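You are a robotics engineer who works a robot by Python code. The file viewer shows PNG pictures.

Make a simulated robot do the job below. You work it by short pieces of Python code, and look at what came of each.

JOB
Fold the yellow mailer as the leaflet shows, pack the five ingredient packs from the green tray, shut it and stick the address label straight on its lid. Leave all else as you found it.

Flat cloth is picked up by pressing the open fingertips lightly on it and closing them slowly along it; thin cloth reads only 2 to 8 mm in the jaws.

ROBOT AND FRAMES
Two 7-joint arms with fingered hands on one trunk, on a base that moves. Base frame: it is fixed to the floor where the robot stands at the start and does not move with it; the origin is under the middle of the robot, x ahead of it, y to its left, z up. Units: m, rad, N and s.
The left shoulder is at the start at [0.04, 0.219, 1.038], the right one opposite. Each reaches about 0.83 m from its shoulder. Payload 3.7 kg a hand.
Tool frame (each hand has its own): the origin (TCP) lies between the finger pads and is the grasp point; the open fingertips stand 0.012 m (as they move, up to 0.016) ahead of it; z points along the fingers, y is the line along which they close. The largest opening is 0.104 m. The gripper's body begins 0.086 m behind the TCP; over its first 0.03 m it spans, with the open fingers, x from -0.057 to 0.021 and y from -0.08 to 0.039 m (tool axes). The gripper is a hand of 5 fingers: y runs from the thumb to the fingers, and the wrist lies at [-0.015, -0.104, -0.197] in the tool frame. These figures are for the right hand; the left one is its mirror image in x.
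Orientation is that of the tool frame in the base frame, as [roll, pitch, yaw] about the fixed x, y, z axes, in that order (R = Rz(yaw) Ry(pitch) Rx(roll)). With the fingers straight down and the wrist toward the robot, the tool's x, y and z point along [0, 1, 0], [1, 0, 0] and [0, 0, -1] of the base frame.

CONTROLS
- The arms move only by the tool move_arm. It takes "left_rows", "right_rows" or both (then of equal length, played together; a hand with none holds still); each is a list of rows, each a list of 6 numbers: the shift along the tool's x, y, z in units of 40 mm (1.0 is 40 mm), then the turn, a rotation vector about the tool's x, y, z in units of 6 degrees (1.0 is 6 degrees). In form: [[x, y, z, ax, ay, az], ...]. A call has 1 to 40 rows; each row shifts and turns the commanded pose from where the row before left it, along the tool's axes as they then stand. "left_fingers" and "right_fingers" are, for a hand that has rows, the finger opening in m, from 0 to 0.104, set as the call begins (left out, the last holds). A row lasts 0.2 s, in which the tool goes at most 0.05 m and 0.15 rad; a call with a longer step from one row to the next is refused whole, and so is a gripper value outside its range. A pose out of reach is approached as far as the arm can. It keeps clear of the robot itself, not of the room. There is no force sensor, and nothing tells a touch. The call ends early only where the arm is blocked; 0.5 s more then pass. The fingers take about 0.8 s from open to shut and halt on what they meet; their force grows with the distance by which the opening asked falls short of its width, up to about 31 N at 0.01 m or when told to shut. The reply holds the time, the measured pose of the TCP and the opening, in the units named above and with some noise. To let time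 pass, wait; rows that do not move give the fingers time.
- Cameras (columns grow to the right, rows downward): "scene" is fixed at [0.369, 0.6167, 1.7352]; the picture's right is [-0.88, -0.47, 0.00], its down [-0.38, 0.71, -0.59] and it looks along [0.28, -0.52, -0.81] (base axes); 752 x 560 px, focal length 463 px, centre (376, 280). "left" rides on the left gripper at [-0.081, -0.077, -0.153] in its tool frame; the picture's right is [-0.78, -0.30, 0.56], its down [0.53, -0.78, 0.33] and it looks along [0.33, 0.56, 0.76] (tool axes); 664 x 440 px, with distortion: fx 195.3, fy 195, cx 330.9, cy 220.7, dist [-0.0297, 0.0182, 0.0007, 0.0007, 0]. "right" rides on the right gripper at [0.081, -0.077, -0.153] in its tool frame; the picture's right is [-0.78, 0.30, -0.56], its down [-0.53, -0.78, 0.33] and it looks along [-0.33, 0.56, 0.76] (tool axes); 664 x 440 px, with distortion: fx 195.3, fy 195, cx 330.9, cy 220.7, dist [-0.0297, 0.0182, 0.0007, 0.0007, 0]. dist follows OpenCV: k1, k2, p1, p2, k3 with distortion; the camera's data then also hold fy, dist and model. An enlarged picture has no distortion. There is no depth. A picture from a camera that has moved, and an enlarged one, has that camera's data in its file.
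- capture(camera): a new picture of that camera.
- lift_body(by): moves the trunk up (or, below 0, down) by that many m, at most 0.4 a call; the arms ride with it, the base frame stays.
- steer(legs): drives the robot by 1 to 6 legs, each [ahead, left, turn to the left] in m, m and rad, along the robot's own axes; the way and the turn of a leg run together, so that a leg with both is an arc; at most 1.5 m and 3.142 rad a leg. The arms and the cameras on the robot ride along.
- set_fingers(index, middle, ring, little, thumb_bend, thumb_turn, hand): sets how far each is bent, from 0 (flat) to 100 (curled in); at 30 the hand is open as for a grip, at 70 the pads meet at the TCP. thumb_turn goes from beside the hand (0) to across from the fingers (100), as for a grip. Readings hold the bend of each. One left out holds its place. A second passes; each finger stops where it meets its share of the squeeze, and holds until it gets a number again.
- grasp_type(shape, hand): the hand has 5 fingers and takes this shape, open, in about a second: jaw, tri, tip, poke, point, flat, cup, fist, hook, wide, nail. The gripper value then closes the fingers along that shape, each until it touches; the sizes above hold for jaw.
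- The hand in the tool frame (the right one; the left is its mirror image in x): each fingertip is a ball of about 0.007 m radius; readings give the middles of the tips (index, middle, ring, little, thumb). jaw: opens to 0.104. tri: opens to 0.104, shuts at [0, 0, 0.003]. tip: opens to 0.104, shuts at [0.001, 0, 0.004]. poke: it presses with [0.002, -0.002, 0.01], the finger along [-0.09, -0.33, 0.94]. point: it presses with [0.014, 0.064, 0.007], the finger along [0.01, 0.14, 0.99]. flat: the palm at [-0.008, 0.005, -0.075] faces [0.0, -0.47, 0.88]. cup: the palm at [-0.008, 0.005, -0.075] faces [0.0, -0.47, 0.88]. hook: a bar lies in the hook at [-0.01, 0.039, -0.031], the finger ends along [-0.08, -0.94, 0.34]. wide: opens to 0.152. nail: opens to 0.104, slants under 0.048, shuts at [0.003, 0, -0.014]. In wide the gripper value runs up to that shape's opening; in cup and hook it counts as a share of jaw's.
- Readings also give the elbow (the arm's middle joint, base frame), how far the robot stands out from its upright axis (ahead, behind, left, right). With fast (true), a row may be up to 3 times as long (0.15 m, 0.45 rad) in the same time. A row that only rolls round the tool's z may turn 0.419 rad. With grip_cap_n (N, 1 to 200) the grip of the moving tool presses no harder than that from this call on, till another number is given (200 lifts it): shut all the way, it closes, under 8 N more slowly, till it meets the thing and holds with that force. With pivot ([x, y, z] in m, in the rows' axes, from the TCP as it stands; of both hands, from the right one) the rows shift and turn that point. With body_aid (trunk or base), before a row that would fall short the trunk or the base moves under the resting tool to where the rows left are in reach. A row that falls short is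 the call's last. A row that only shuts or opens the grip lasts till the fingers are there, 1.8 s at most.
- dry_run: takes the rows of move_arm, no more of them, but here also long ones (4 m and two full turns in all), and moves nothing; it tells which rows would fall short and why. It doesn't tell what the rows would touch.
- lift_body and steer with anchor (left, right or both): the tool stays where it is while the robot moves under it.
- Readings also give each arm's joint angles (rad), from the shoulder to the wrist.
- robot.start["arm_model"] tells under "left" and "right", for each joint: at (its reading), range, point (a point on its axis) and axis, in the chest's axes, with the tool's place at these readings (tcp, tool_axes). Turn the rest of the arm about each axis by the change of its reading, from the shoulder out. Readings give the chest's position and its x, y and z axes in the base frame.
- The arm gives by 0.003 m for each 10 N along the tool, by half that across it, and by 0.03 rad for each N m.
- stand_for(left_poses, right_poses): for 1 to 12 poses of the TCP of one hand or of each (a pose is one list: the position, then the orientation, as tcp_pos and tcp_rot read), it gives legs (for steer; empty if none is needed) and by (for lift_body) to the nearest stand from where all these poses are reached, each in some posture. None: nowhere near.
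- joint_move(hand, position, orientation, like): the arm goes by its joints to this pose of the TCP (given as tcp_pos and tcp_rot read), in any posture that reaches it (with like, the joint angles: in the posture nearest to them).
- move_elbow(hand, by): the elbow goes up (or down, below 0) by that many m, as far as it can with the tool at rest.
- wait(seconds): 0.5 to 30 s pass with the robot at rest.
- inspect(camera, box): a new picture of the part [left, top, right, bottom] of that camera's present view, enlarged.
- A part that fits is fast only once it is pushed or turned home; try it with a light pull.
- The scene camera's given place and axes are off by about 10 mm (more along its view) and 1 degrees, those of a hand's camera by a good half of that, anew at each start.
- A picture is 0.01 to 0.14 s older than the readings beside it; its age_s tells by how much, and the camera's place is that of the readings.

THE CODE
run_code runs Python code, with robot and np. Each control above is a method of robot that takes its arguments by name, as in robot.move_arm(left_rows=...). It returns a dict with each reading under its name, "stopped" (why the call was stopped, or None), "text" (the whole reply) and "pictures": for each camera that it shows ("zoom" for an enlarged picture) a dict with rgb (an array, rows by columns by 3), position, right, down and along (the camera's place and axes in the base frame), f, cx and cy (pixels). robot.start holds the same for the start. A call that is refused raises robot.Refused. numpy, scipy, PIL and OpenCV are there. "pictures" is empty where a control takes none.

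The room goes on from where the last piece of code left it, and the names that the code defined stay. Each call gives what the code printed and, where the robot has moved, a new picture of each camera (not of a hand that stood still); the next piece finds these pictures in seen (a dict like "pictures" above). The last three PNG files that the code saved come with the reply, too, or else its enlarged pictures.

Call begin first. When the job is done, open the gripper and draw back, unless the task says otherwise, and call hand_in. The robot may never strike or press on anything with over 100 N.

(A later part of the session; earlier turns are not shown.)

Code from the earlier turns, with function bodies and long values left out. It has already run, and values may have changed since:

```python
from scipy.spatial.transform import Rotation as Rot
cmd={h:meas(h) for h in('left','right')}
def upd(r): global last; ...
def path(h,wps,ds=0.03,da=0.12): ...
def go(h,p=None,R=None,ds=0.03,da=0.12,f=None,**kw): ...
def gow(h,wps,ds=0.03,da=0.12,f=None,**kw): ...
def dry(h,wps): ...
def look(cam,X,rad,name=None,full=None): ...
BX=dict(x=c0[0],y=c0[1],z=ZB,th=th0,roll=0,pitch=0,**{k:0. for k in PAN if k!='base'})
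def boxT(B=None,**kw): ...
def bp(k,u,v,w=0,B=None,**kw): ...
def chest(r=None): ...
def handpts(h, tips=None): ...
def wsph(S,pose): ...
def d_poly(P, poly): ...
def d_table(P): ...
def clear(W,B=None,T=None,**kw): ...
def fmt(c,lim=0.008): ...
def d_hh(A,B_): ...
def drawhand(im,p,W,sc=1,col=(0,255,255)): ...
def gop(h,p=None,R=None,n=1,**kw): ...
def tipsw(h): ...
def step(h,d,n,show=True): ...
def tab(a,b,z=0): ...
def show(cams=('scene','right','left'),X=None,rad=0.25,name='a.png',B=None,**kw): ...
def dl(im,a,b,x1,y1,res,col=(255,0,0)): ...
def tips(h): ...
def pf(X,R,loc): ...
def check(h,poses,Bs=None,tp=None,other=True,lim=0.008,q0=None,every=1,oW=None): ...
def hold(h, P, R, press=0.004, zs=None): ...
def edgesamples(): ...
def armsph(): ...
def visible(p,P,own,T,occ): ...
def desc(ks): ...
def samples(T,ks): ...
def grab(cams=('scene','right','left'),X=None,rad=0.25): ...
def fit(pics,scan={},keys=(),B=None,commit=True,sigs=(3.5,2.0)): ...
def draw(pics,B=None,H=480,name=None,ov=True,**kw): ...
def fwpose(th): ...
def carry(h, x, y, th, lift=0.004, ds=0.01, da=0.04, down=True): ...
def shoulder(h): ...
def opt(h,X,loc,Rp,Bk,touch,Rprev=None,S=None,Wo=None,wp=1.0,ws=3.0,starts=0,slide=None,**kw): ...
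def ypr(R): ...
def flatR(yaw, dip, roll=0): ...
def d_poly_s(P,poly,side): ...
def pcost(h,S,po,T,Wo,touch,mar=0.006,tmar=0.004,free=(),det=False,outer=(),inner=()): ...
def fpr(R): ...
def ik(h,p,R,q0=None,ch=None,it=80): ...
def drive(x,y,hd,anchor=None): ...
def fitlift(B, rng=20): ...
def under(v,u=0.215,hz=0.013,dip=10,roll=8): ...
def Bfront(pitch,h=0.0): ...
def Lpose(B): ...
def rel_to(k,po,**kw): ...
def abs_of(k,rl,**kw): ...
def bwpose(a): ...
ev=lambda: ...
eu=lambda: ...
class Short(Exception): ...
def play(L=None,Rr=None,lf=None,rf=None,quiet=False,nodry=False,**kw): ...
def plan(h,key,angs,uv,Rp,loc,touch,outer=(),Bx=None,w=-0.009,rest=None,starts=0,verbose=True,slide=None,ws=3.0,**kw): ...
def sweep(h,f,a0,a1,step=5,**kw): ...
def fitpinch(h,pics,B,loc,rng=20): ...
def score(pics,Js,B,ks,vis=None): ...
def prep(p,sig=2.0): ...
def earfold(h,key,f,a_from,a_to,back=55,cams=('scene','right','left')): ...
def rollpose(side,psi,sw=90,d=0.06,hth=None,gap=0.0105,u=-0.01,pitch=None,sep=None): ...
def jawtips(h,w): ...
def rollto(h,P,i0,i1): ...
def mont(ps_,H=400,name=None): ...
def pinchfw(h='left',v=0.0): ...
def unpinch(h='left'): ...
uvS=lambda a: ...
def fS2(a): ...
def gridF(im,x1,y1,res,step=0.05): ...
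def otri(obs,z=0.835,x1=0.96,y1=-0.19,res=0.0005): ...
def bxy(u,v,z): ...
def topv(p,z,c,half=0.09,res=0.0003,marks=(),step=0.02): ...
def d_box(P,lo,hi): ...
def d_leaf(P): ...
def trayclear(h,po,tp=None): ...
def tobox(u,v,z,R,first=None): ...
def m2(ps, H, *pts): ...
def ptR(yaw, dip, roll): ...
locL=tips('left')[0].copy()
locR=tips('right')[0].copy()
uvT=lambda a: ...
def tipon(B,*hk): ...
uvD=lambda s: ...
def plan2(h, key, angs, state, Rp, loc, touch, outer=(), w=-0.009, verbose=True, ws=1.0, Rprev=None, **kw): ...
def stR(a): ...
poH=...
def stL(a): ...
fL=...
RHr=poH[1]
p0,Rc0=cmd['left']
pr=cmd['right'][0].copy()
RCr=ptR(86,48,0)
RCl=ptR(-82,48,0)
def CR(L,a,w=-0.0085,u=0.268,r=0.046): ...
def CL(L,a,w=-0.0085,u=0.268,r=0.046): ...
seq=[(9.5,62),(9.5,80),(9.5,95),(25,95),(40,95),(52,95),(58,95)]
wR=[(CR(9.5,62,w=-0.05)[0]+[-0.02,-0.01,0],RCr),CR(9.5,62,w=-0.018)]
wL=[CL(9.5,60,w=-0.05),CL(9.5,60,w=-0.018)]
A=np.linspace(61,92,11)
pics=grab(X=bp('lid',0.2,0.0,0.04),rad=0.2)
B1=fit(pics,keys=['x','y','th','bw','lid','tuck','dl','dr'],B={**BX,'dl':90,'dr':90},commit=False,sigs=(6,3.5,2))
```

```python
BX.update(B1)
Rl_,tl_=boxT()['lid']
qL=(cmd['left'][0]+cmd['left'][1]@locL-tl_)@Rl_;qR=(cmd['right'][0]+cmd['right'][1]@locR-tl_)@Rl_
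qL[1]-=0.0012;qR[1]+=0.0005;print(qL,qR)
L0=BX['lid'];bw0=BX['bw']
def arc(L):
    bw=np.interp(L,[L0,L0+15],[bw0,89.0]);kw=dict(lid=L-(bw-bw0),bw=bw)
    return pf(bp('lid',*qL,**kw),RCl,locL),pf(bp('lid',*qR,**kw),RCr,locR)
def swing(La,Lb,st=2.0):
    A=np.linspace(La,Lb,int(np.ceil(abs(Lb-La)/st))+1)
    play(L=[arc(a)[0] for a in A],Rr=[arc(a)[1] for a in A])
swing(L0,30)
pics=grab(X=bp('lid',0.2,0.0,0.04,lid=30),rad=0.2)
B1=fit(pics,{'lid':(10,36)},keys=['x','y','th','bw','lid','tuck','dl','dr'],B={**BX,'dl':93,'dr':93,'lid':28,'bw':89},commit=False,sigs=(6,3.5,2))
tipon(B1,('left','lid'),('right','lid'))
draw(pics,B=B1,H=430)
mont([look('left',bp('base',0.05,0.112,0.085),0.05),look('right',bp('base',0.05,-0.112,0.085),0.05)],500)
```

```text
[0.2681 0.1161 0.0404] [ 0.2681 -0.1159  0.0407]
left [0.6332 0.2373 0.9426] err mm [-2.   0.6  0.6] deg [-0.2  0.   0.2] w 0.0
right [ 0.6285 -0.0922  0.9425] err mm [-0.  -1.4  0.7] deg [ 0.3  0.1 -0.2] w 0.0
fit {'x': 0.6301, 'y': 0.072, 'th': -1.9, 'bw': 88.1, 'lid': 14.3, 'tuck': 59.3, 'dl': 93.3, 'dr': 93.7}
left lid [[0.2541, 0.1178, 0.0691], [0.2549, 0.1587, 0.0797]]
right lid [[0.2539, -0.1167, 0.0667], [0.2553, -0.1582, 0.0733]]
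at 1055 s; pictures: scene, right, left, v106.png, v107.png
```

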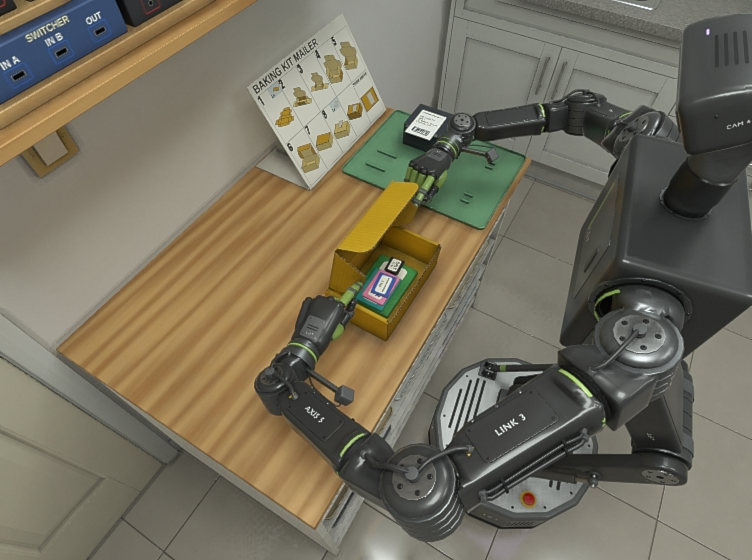

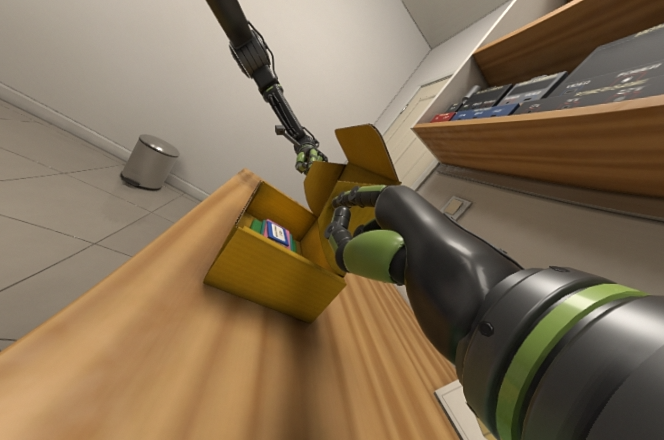

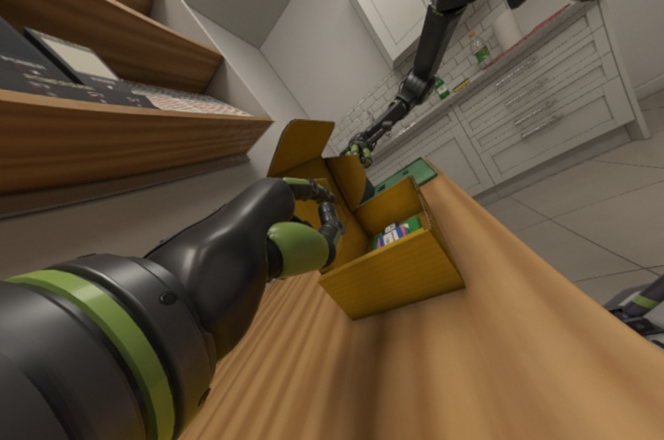

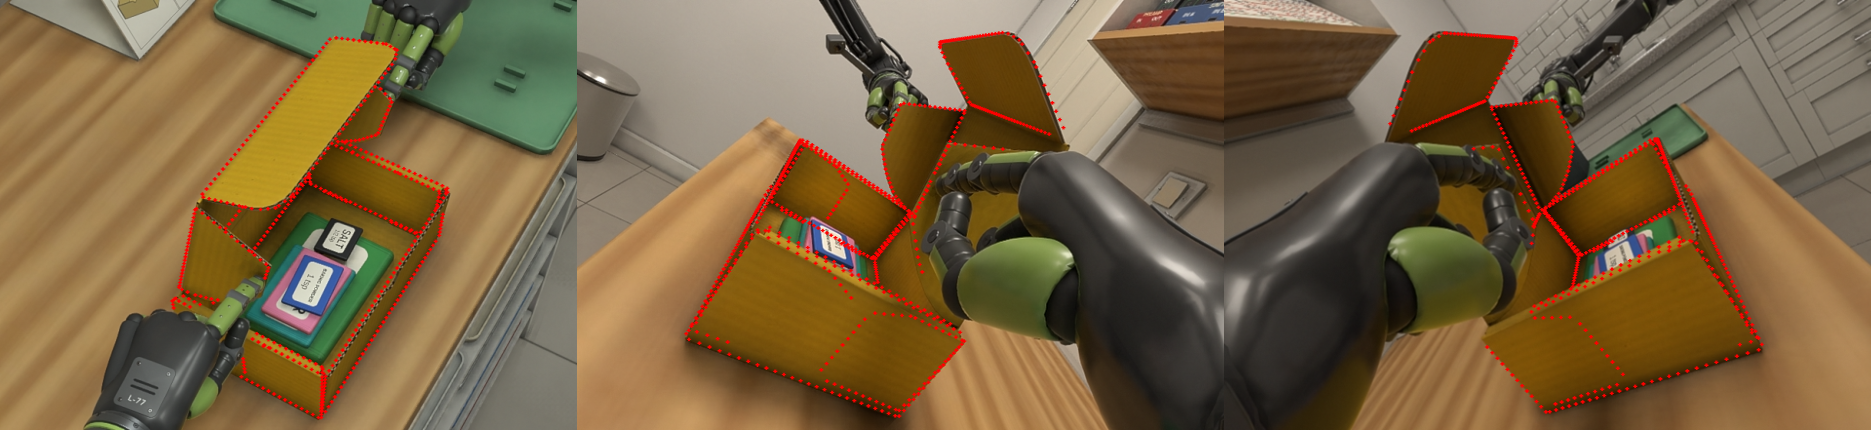

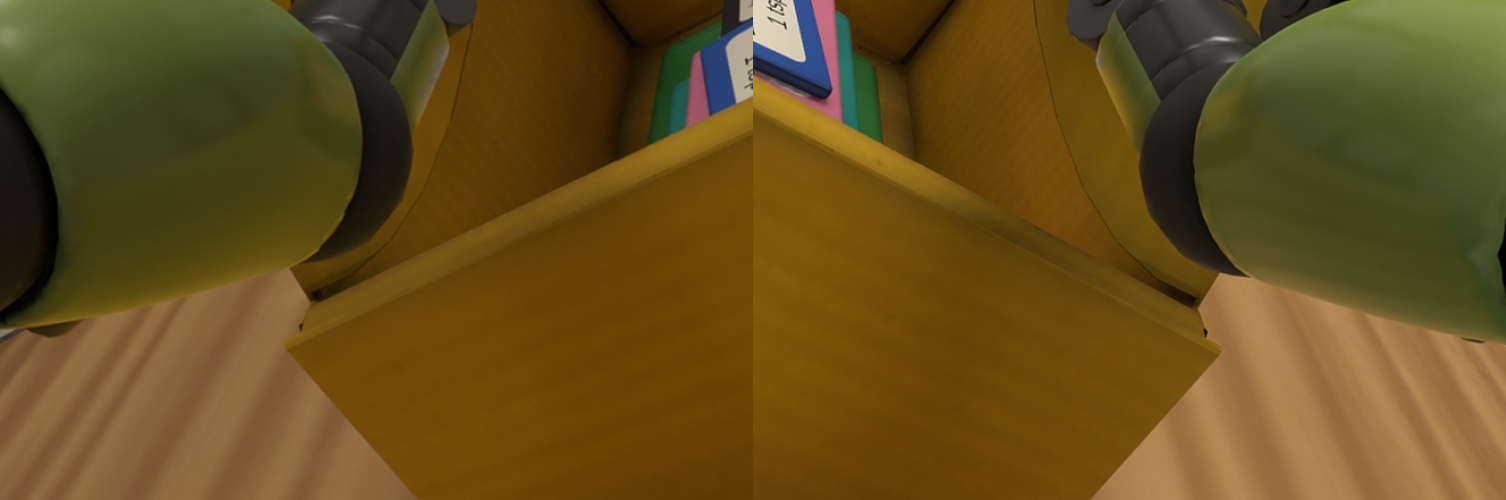

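```python
swing(30,13,st=3)
BX.update(x=B1['x'],y=B1['y'],th=B1['th'])
pl,pr=cmd['left'][0].copy(),cmd['right'][0].copy()
play(L=[(pl+ev()*0.006*i+eu()*0.0012*i,RCl) for i in range(1,7)],Rr=[(pr-ev()*0.006*i+eu()*0.0012*i,RCr) for i in range(1,7)])
play(L=path('left',[(pl+ev()*0.10,RCl)]),Rr=path('right',[(pr-ev()*0.10,RCr)]))
upd(robot.grasp_type(shape='tip',hand='right'));upd(robot.grasp_type(shape='tip',hand='left'))
play(L=[cmd['left']],Rr=[cmd['right']],lf=0.054,rf=0.054)
upd(robot.wait(seconds=0.5));print(tips('right'),tips('left'))
pics=grab(X=bp('lid',0.2,0.0,0.04),rad=0.2)
B1=fit(pics,{'lid':(2,18),'dl':(45,85),'dr':(45,85)},keys=['x','y','th','bw','lid','tuck','fw'],B={**BX,'dl':66,'dr':66,'lid':9},commit=False,sigs=(6,3.5,2))
draw(pics,B=B1,H=430)
```

```text
left [0.6635 0.2351 0.9643] err mm [-0.5 -0.8  0.4] deg [-0.2  0.1 -0.1] w 0.096
right [ 0.6578 -0.0909  0.9638] err mm [0.4 0.7 0. ] deg [-0.   0.1 -0. ] w 0.0
left [0.672  0.2713 0.9654] err mm [-0.4 -0.3  1.5] deg [0.1 0.  0.1] w 0.096
right [ 0.6643 -0.1277  0.9636] err mm [ 0.9  0.1 -0.2] deg [-0.   0.1 -0.1] w 0.0
left [0.6664 0.3362 0.9663] err mm [-1.   0.3  2.4] deg [0.1 0.  0.1] w 0.096
right [ 0.6558 -0.1917  0.9664] err mm [ 1.8 -0.2  2.6] deg [ 0.3 -0.1  0.3] w 0.0
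left [0.6661 0.336  0.9663] err mm [-1.3  0.1  2.4] deg [0.1 0.1 0.1] w 0.0539
right [ 0.6553 -0.1916  0.9664] err mm [ 1.3 -0.1  2.6] deg [ 0.3 -0.1  0.3] w 0.0529
[[ 0.0001  0.0338  0.0039]
 [-0.0089 -0.0035 -0.0467]
 [-0.0243 -0.0073 -0.0547]
 [-0.0364 -0.0077 -0.0624]
 [-0.0001 -0.0345  0.0026]] [[ 0.0003  0.034   0.0037]
 [ 0.0089 -0.0037 -0.0468]
 [ 0.0246 -0.0073 -0.0556]
 [ 0.0366 -0.0077 -0.0618]
 [ 0.0002 -0.0352  0.0027]]
fit {'x': 0.6293, 'y': 0.0731, 'th': -1.9, 'bw': 88.9, 'lid': 3.9, 'tuck': 61.8, 'fw': 88.7, 'dl': 71.7, 'dr': 73.5}
at 1064 s; pictures: scene, right, left, v108.png
```

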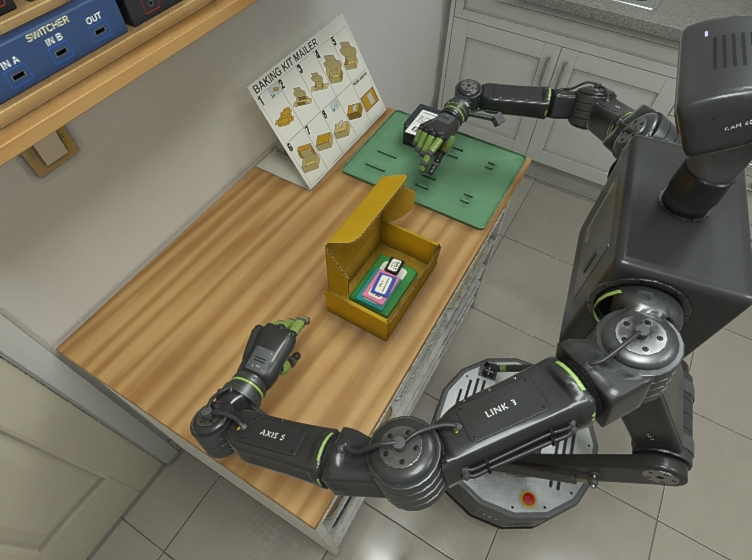

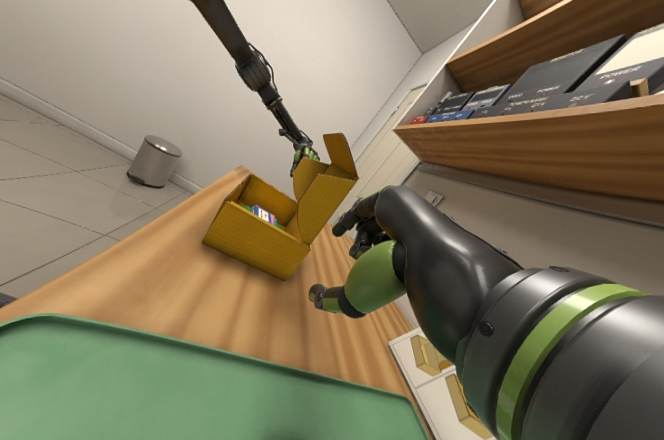

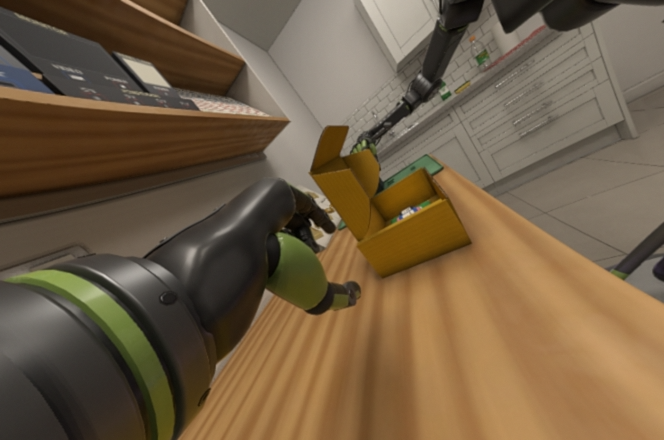

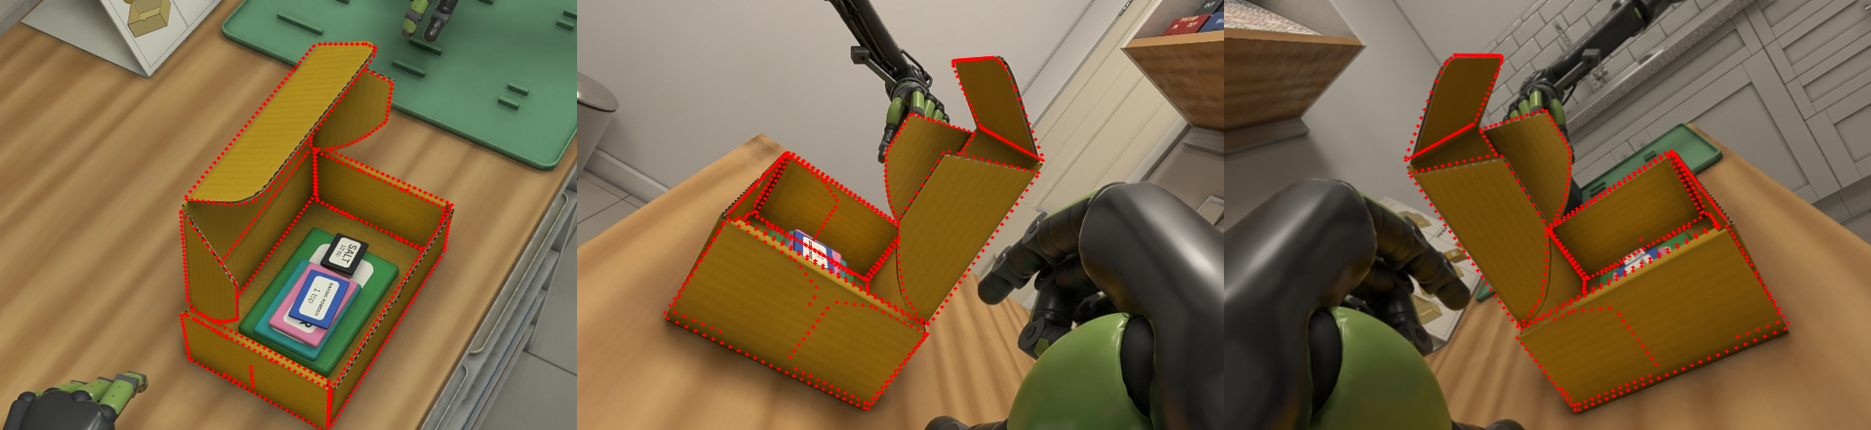

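```python
BX.update(B1);BX['bw']=88.5
def corner(h,psi=0,d=0.017,vi=0.087,vt=0.1158,r=0.040):
    s=1 if h=='left' else -1;tp=tips(h);ti,tt=tp[0],tp[4];D=np.linalg.norm(ti-tt)
    T=boxT();Rl_,tl_=T['lid']
    I=(bp('tuck',0.308+d,s*vi,-0.0085,tuck=65)-tl_)@Rl_
    du=np.sqrt(D**2-(I[1]-s*vt)**2-(I[2]-r)**2);Th=np.array([I[0]-du,s*vt,r])
    def frame(y,z):
        y=y/np.linalg.norm(y);z=z-y*(z@y);z/=np.linalg.norm(z);return np.c_[np.cross(y,z),y,z]
    A=frame(I-Th,np.array([0,-s,0.]));Bm=frame(ti-tt,np.array([0,0,1.]))
    R=A@Rot.from_rotvec([0,np.radians(psi*s),0]).as_matrix()@Bm.T
    return Th-R@tt,R,Th,I
def onlid(rl,L,out=0.0,s=0,**kw):
    Rl_,tl_=boxT(lid=L,**kw)['lid'];return (Rl_@(rl[0]+[0,s*out,0])+tl_,Rl_@rl[1])
for h,s in(('left',1),('right',-1)):
  for psi in (-20,0,20):
    c=corner(h,psi);print(h,psi,c[2].round(3),c[3].round(3))
    Ls=(4,25,52)
    check(h,[onlid(c,L) for L in Ls],Bs=[{'lid':L,'dl':93,'dr':93,'tuck':65} for L in Ls],other=False,lim=0.012)
```

```text
left -20 [0.267 0.116 0.04 ] [0.323 0.087 0.012]
0 {'lid': 4.0, 'dl': 93.0, 'dr': 93.0, 'tuck': 65.0} [0.681 0.175 1.041] ik 6.1 m 0.14 lid:10.3(11) dl:-2.1(4) tuck:-0.5(0) 
1 {'lid': 25.0, 'dl': 93.0, 'dr': 93.0, 'tuck': 65.0} [0.634 0.177 1.021] ik 0.0 m 0.19 lid:10.3(11) dl:-2.1(4) tuck:-0.5(0) 
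2 {'lid': 52.0, 'dl': 93.0, 'dr': 93.0, 'tuck': 65.0} [0.589 0.178 0.973] ik 0.0 m 0.27 lid:10.3(11) dl:-2.1(4) tuck:-0.5(0) 
left 0 [0.267 0.116 0.04 ] [0.323 0.087 0.012]
0 {'lid': 4.0, 'dl': 93.0, 'dr': 93.0, 'tuck': 65.0} [0.68  0.176 1.042] ik 0.0 m 0.64 lid:11.6(0) dl:-2.1(4) tuck:-0.5(0) 
1 {'lid': 25.0, 'dl': 93.0, 'dr': 93.0, 'tuck': 65.0} [0.633 0.177 1.021] ik 0.0 m 0.64 lid:11.6(0) dl:-2.1(4) tuck:-0.5(0) 
2 {'lid': 52.0, 'dl': 93.0, 'dr': 93.0, 'tuck': 65.0} [0.588 0.179 0.973] ik 0.0 m 0.58 lid:11.6(0) dl:-2.1(4) tuck:-0.5(0) 
left 20 [0.267 0.116 0.04 ] [0.323 0.087 0.012]
0 {'lid': 4.0, 'dl': 93.0, 'dr': 93.0, 'tuck': 65.0} [0.679 0.175 1.042] ik 0.0 m 1.04 lid:11.6(0) dl:-2.1(4) tuck:-0.5(0) 
1 {'lid': 25.0, 'dl': 93.0, 'dr': 93.0, 'tuck': 65.0} [0.632 0.177 1.021] ik 0.0 m 0.97 lid:11.6(0) dl:-2.1(4) tuck:-0.5(0) 
2 {'lid': 52.0, 'dl': 93.0, 'dr': 93.0, 'tuck': 65.0} [0.587 0.178 0.972] ik 0.0 m 0.79 lid:11.6(0) dl:-2.1(4) tuck:-0.5(0) 
right -20 [ 0.268 -0.116  0.04 ] [ 0.323 -0.087  0.012]
0 {'lid': 4.0, 'dl': 93.0, 'dr': 93.0, 'tuck': 65.0} [ 0.674 -0.033  1.042] ik 0.2 m 0.43 lid:10.4(11) dr:-2.1(4) tuck:-0.5(0) 
1 {'lid': 25.0, 'dl': 93.0, 'dr': 93.0, 'tuck': 65.0} [ 0.627 -0.031  1.022] ik 0.0 m 0.49 lid:10.4(11) dr:-2.1(4) tuck:-0.5(0) 
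2 {'lid': 52.0, 'dl': 93.0, 'dr': 93.0, 'tuck': 65.0} [ 0.582 -0.029  0.974] ik 0.0 m 0.42 lid:10.4(11) dr:-2.1(4) tuck:-0.5(0) 
right 0 [ 0.268 -0.116  0.04 ] [ 0.323 -0.087  0.012]
0 {'lid': 4.0, 'dl': 93.0, 'dr': 93.0, 'tuck': 65.0} [ 0.673 -0.033  1.042] ik 0.3 m 0.46 lid:11.6(0) dr:-2.1(4) tuck:-0.5(0) 
1 {'lid': 25.0, 'dl': 93.0, 'dr': 93.0, 'tuck': 65.0} [ 0.626 -0.031  1.022] ik 0.1 m 0.63 lid:11.6(0) dr:-2.1(4) tuck:-0.5(0) 
2 {'lid': 52.0, 'dl': 93.0, 'dr': 93.0, 'tuck': 65.0} [ 0.581 -0.03   0.973] ik 0.0 m 0.66 lid:11.6(0) dr:-2.1(4) tuck:-0.5(0) 
right 20 [ 0.268 -0.116  0.04 ] [ 0.323 -0.087  0.012]
0 {'lid': 4.0, 'dl': 93.0, 'dr': 93.0, 'tuck': 65.0} [ 0.672 -0.032  1.042] ik 0.2 m 0.54 lid:11.6(0) dr:-2.1(4) tuck:-0.5(0) 
1 {'lid': 25.0, 'dl': 93.0, 'dr': 93.0, 'tuck': 65.0} [ 0.625 -0.031  1.022] ik 0.1 m 0.55 lid:11.6(0) dr:-2.1(4) tuck:-0.5(0) 
2 {'lid': 52.0, 'dl': 93.0, 'dr': 93.0, 'tuck': 65.0} [ 0.58  -0.029  0.973] ik 0.0 m 0.61 lid:11.6(0) dr:-2.1(4) tuck:-0.5(0)
at 1064 s; pictures: none, as the robot has not moved
```

```python
cL=corner('left',8,vt=0.1162);cR=corner('right',8,vt=0.1162)
La=BX['lid']-3.5
wL=[onlid(cL,La,0.09,1),onlid(cL,La,0.022,1)];wR=[onlid(cR,La,0.09,-1),onlid(cR,La,0.022,-1)]
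check('left',path('left',wL),every=2,lim=0.01);check('right',path('right',wR),every=2,lim=0.01)
gow('left',wL[:1]);gow('right',wR[:1])
gop('left',*onlid(cL,La,0.05,1));gop('right',*onlid(cR,La,0.05,-1))
O=np.r_[np.linspace(0.04,0.02,3),np.linspace(0.016,0,5)]
play(L=[onlid(cL,La,o,1) for o in O],Rr=[onlid(cR,La,o,-1) for o in O])
pics=grab(X=bp('lid',0.22,0.0,0.04),rad=0.2)
B1=fit(pics,keys=['x','y','th','bw','lid','tuck','dl','dr'],B={**BX,'dl':92,'dr':92},commit=False,sigs=(6,3.5,2))
tipon(B1,('left','lid'),('right','lid'),('left','tuck'),('right','tuck'))
draw(pics,B=B1,H=430)
```

```text
0 {} [0.672 0.322 0.98 ] ik 0.0 m 0.41  
2 {} [0.682 0.294 1.012] ik 0.0 m 0.44  
4 {} [0.691 0.265 1.044] ik 0.0 m 0.53  
6 {} [0.69  0.22  1.044] ik 0.0 m 0.69  
7 {} [0.689 0.197 1.044] ik 0.0 m 0.77 lid:7.5(0) dl:6.4(4) tuck:4.3(0) 
0 {} [ 0.659 -0.178  0.98 ] ik 0.2 m 0.45  
2 {} [ 0.669 -0.15   1.012] ik 0.0 m 0.65  
4 {} [ 0.679 -0.123  1.044] ik 0.0 m 0.75  
6 {} [ 0.68  -0.078  1.044] ik 0.0 m 0.78  
7 {} [ 0.681 -0.055  1.044] ik 0.0 m 0.76 lid:7.5(0) dr:7.6(4) tuck:4.3(0) 
left [0.6907 0.2662 1.0438] err mm [-0.7  0.9 -0. ] deg [0.4 0.1 0.1] w 0.0539
right [ 0.6778 -0.1231  1.0442] err mm [-0.7 -0.   0.1] deg [ 0.1 -0.1  0. ] w 0.0538
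left [0.6909 0.2249 1.0451] err mm [ 0.9 -0.4  1.3] deg [-0.4  0.2  0.2] w 0.0539
right [ 0.6812 -0.0837  1.0428] err mm [ 1.4 -0.6 -1.3] deg [ 0.1 -0.1  0.1] w 0.0538
left [0.6902 0.1765 1.046 ] err mm [1.9 1.1 2.2] deg [-0.3  0.2 -0. ] w 0.0549
right [ 0.6818 -0.0343  1.0418] err mm [ 0.3 -1.2 -2.3] deg [ 0.  -0.2  0.2] w 0.0548
fit {'x': 0.6296, 'y': 0.073, 'th': -2.0, 'bw': 89.6, 'lid': 2.9, 'tuck': 60.1, 'dl': 91.7, 'dr': 94.6}
left lid [[0.3253, 0.0885, -0.0019], [0.2706, 0.1177, 0.0309]]
right lid [[0.3209, -0.088, -0.0002], [0.2678, -0.1173, 0.0311]]
left tuck [[0.315, 0.0885, -0.016], [0.3161, 0.1177, 0.0478]]
right tuck [[0.3143, -0.088, -0.0113], [0.3149, -0.1173, 0.0504]]
at 1072 s; pictures: scene, right, left, v109.png
```

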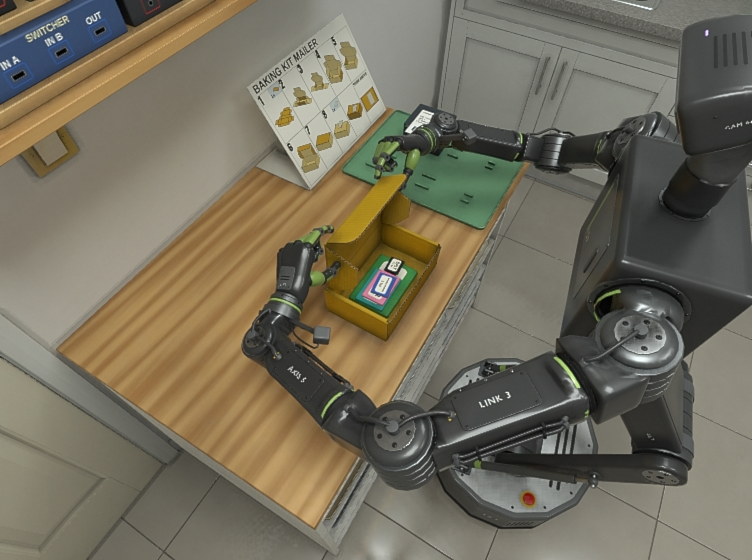

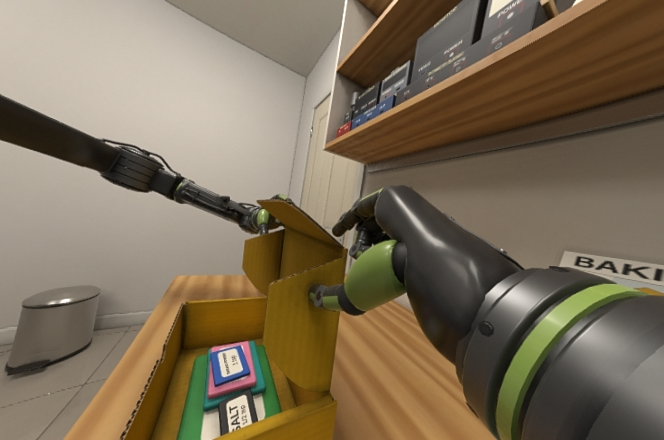

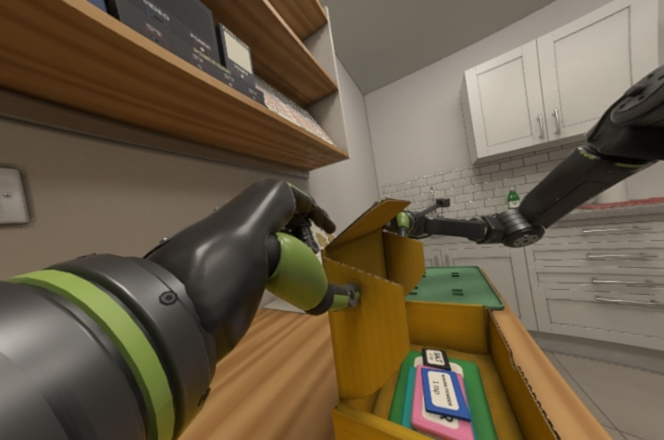

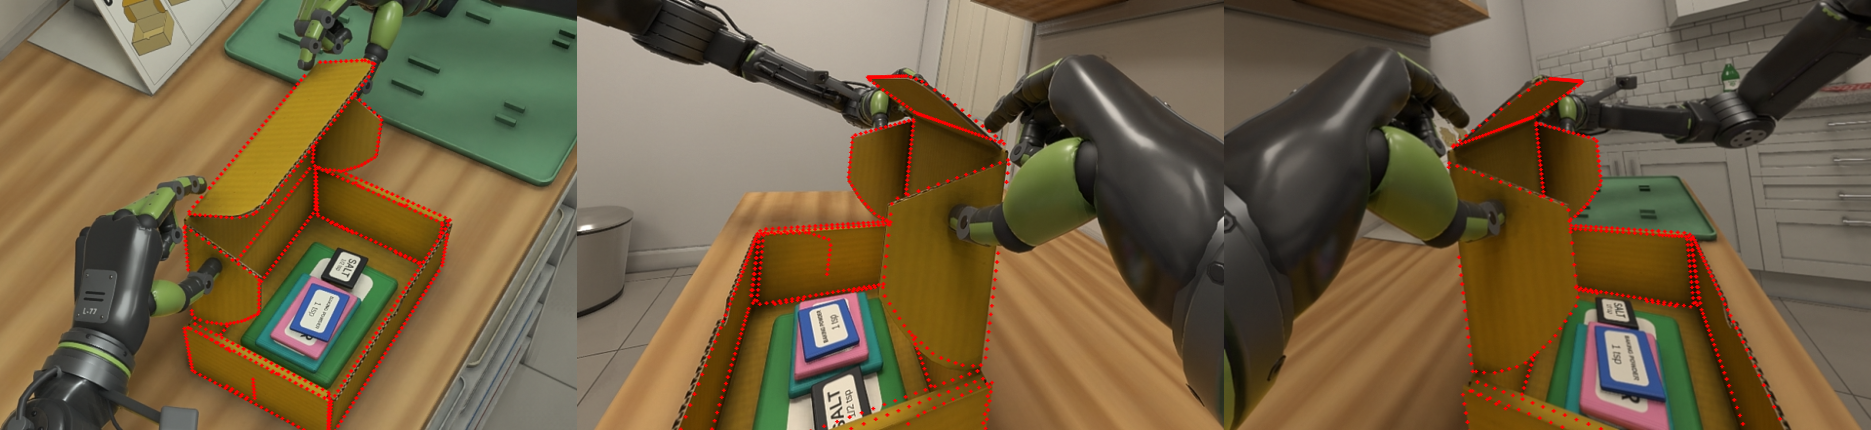

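```python
offL=np.array([-0.0015,-0.0012,-0.002]);offR=np.array([0,0.0003,0.002])
def arc2(L):
    bw=np.interp(L,[La,La+8],[88.5,89.5]);a=onlid(cL,L,bw=bw);b=onlid(cR,L,bw=bw)
    return (a[0]+offL,a[1]),(b[0]+offR,b[1])
def swing2(a,b,st=2.0):
    A=np.linspace(a,b,int(np.ceil(abs(b-a)/st))+1)
    play(L=[arc2(x)[0] for x in A],Rr=[arc2(x)[1] for x in A])
swing2(La,24)
pics=grab(X=bp('lid',0.22,0.0,0.04,lid=22),rad=0.2)
B1=fit(pics,{'lid':(8,30)},keys=['x','y','th','bw','lid','tuck','dl','dr'],B={**B1,'lid':22,'tuck':64},commit=False,sigs=(6,3.5,2))
tipon(B1,('left','lid'),('right','lid'),('left','tuck'),('right','tuck'))
draw(pics,B=B1,H=430)
```

```text
left [0.6293 0.1767 1.0222] err mm [-0.1  0.6  2.6] deg [-0.1 -0.1 -0.1] w 0.0548
right [ 0.6253 -0.0315  1.0231] err mm [ 1.3 -0.6 -0.8] deg [-0.2 -0.1  0.2] w 0.0541
fit {'x': 0.6268, 'y': 0.0723, 'th': -2.4, 'bw': 88.8, 'lid': 24.7, 'tuck': 58.3, 'dl': 95.1, 'dr': 95.3}
left lid [[0.3239, 0.0872, 0.0123], [0.2679, 0.1163, 0.0406]]
right lid [[0.3225, -0.0863, 0.008], [0.2674, -0.1156, 0.0371]]
left tuck [[0.3268, 0.0872, -0.007], [0.3214, 0.1163, 0.0554]]
right tuck [[0.3225, -0.0863, -0.0082], [0.3182, -0.1156, 0.0541]]
at 1075 s; pictures: scene, right, left, v110.png
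```

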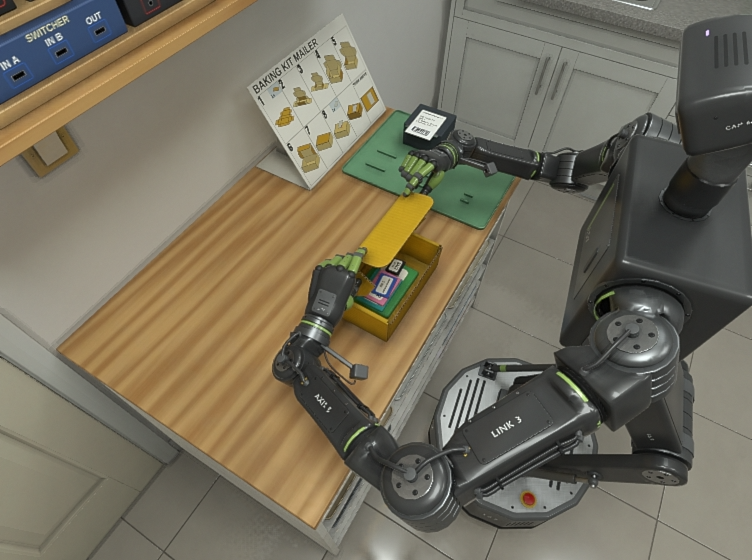

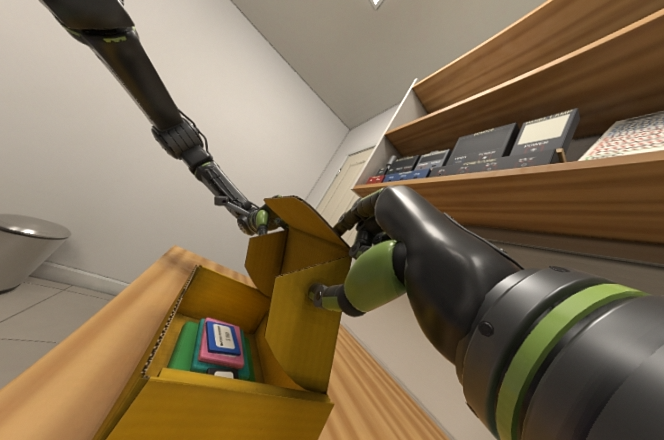

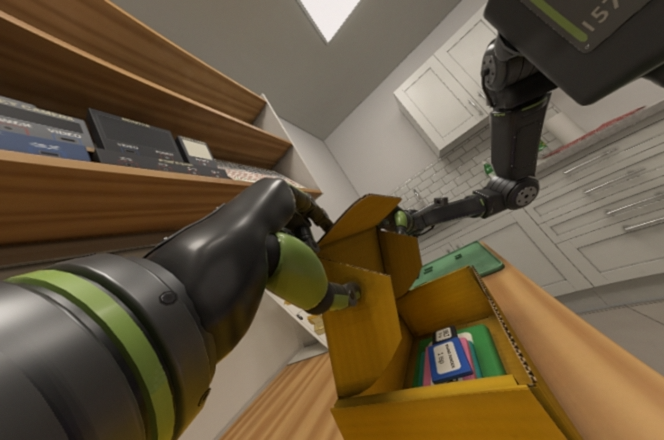

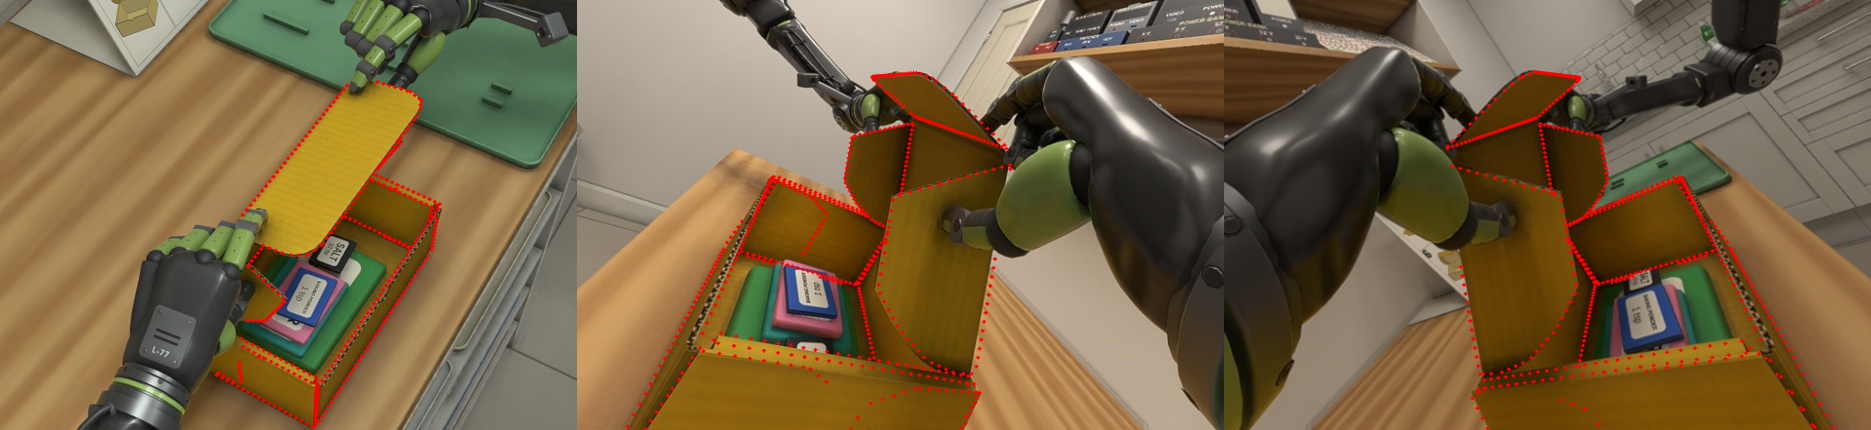

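```python
offL+=np.array([-0.002,0,0]);offR+=np.array([-0.003,-0.0006,0])
swing2(24,42)
pics=grab(X=bp('lid',0.22,0.0,0.04,lid=40),rad=0.2)
B1=fit(pics,{'lid':(30,48)},keys=['x','y','th','bw','lid','tuck','dl','dr'],B={**B1,'lid':41},commit=False,sigs=(6,3.5,2))
tipon(B1,('left','lid'),('right','lid'),('left','tuck'),('right','tuck'))
draw(pics,B=B1,H=430)
mont([look('left',bp('base',0.04,0.112,0.085,B=B1),0.05),look('right',bp('base',0.04,-0.112,0.085,B=B1),0.05)],500)
```

```text
left [0.5959 0.1776 0.9916] err mm [0.9 0.4 2.2] deg [-0.3  0.2 -0.3] w 0.0503
right [ 0.5902 -0.0307  0.9915] err mm [ 1.8 -0.3 -2.2] deg [-0.2  0.   0.3] w 0.054
fit {'x': 0.6262, 'y': 0.0724, 'th': -2.5, 'bw': 88.6, 'lid': 42.8, 'tuck': 64.6, 'dl': 99.0, 'dr': 97.1}
left lid [[0.3226, 0.0869, 0.0138], [0.2714, 0.1132, 0.04]]
right lid [[0.3217, -0.0872, 0.0114], [0.2668, -0.1154, 0.039]]
left tuck [[0.3267, 0.0869, -0.0073], [0.3285, 0.1132, 0.0502]]
right tuck [[0.3241, -0.0872, -0.0076], [0.3256, -0.1154, 0.054]]
at 1078 s; pictures: scene, right, left, v111.png, v112.png
```

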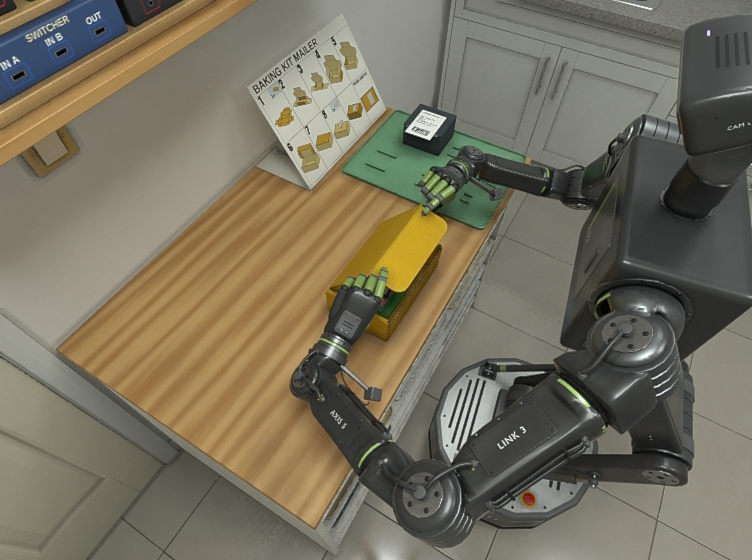

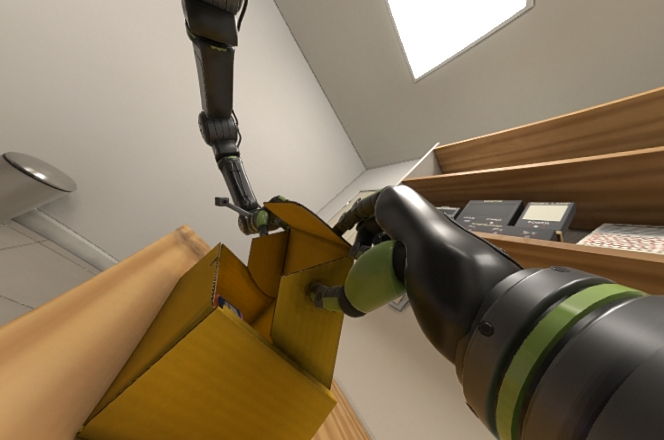

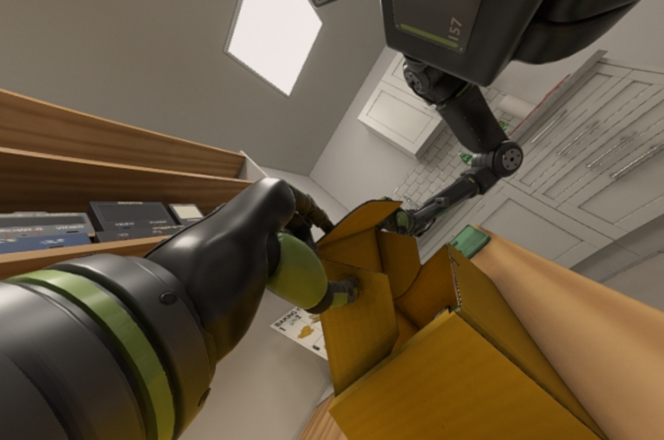

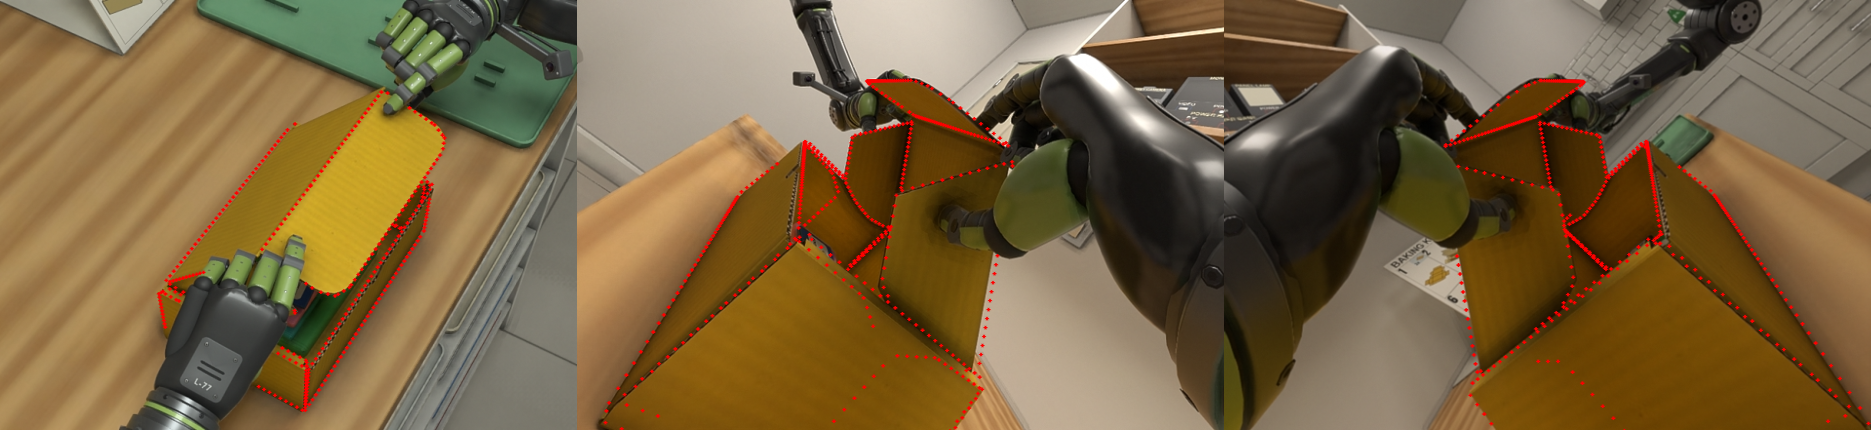

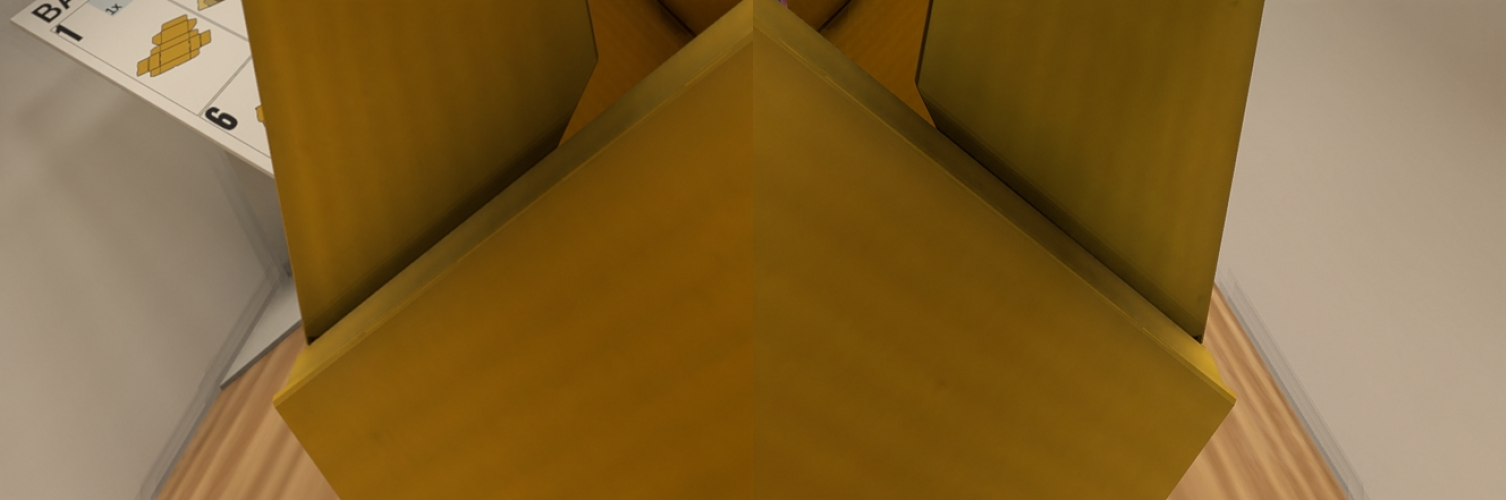

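```python
offL+=np.array([0,0.0045,0]);offR+=np.array([0,-0.0035,0])
swing2(42,56)
pics=grab(X=bp('lid',0.22,0.0,0.04,lid=54),rad=0.2)
B1=fit(pics,{'lid':(46,62)},keys=['x','y','th','bw','lid','tuck'],B={**B1,'lid':56,'dl':90,'dr':90},commit=False,sigs=(6,3.5,2))
tipon(B1,('left','lid'),('right','lid'),('left','tuck'),('right','tuck'))
offL+=np.array([0,0.004,0]);offR+=np.array([0,-0.004,0])
swing2(56,44,st=3)
upd(robot.wait(seconds=0.5))
pics=grab(X=bp('lid',0.22,0.0,0.04,lid=50),rad=0.2)
B2=fit(pics,{'lid':(40,60)},keys=['x','y','th','bw','lid','tuck'],B=B1,commit=False,sigs=(6,3.5,2))
tipon(B2,('left','lid'),('right','lid'),('left','tuck'),('right','tuck'))
draw(pics,B=B2,H=430)
```

```text
left [0.5782 0.1807 0.9621] err mm [ 1.  -1.6  2.3] deg [-0.2  0.4 -0. ] w 0.051
right [ 0.5722 -0.0316  0.9622] err mm [ 1.6  1.7 -1.9] deg [-0.3  0.  -0.1] w 0.0535
fit {'x': 0.6272, 'y': 0.0718, 'th': -2.4, 'bw': 89.3, 'lid': 55.8, 'tuck': 63.7}
left lid [[0.3225, 0.0898, 0.0138], [0.2715, 0.1168, 0.0409]]
right lid [[0.3218, -0.0881, 0.0122], [0.2656, -0.1168, 0.0403]]
left tuck [[0.3268, 0.0898, -0.0069], [0.3285, 0.1168, 0.0509]]
right tuck [[0.325, -0.0881, -0.007], [0.3254, -0.1168, 0.0559]]
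left [0.5939 0.1865 0.9867] err mm [1.9 0.7 1.3] deg [-0.4  0.1 -0.1] w 0.0534
right [ 0.5877 -0.038   0.9894] err mm [ 2.2 -0.2 -0.3] deg [-0.3 -0.3  0.1] w 0.0523
fit {'x': 0.6306, 'y': 0.0717, 'th': -1.8, 'bw': 88.8, 'lid': 45.9, 'tuck': 59.3}
left lid [[0.3251, 0.0939, 0.0123], [0.269, 0.1233, 0.0416]]
right lid [[0.3259, -0.0934, 0.0093], [0.2713, -0.1219, 0.0387]]
left tuck [[0.3274, 0.0939, -0.0084], [0.3238, 0.1233, 0.0548]]
right tuck [[0.3251, -0.0934, -0.0107], [0.3225, -0.1219, 0.0514]]
at 1083 s; pictures: scene, right, left, v113.png
```

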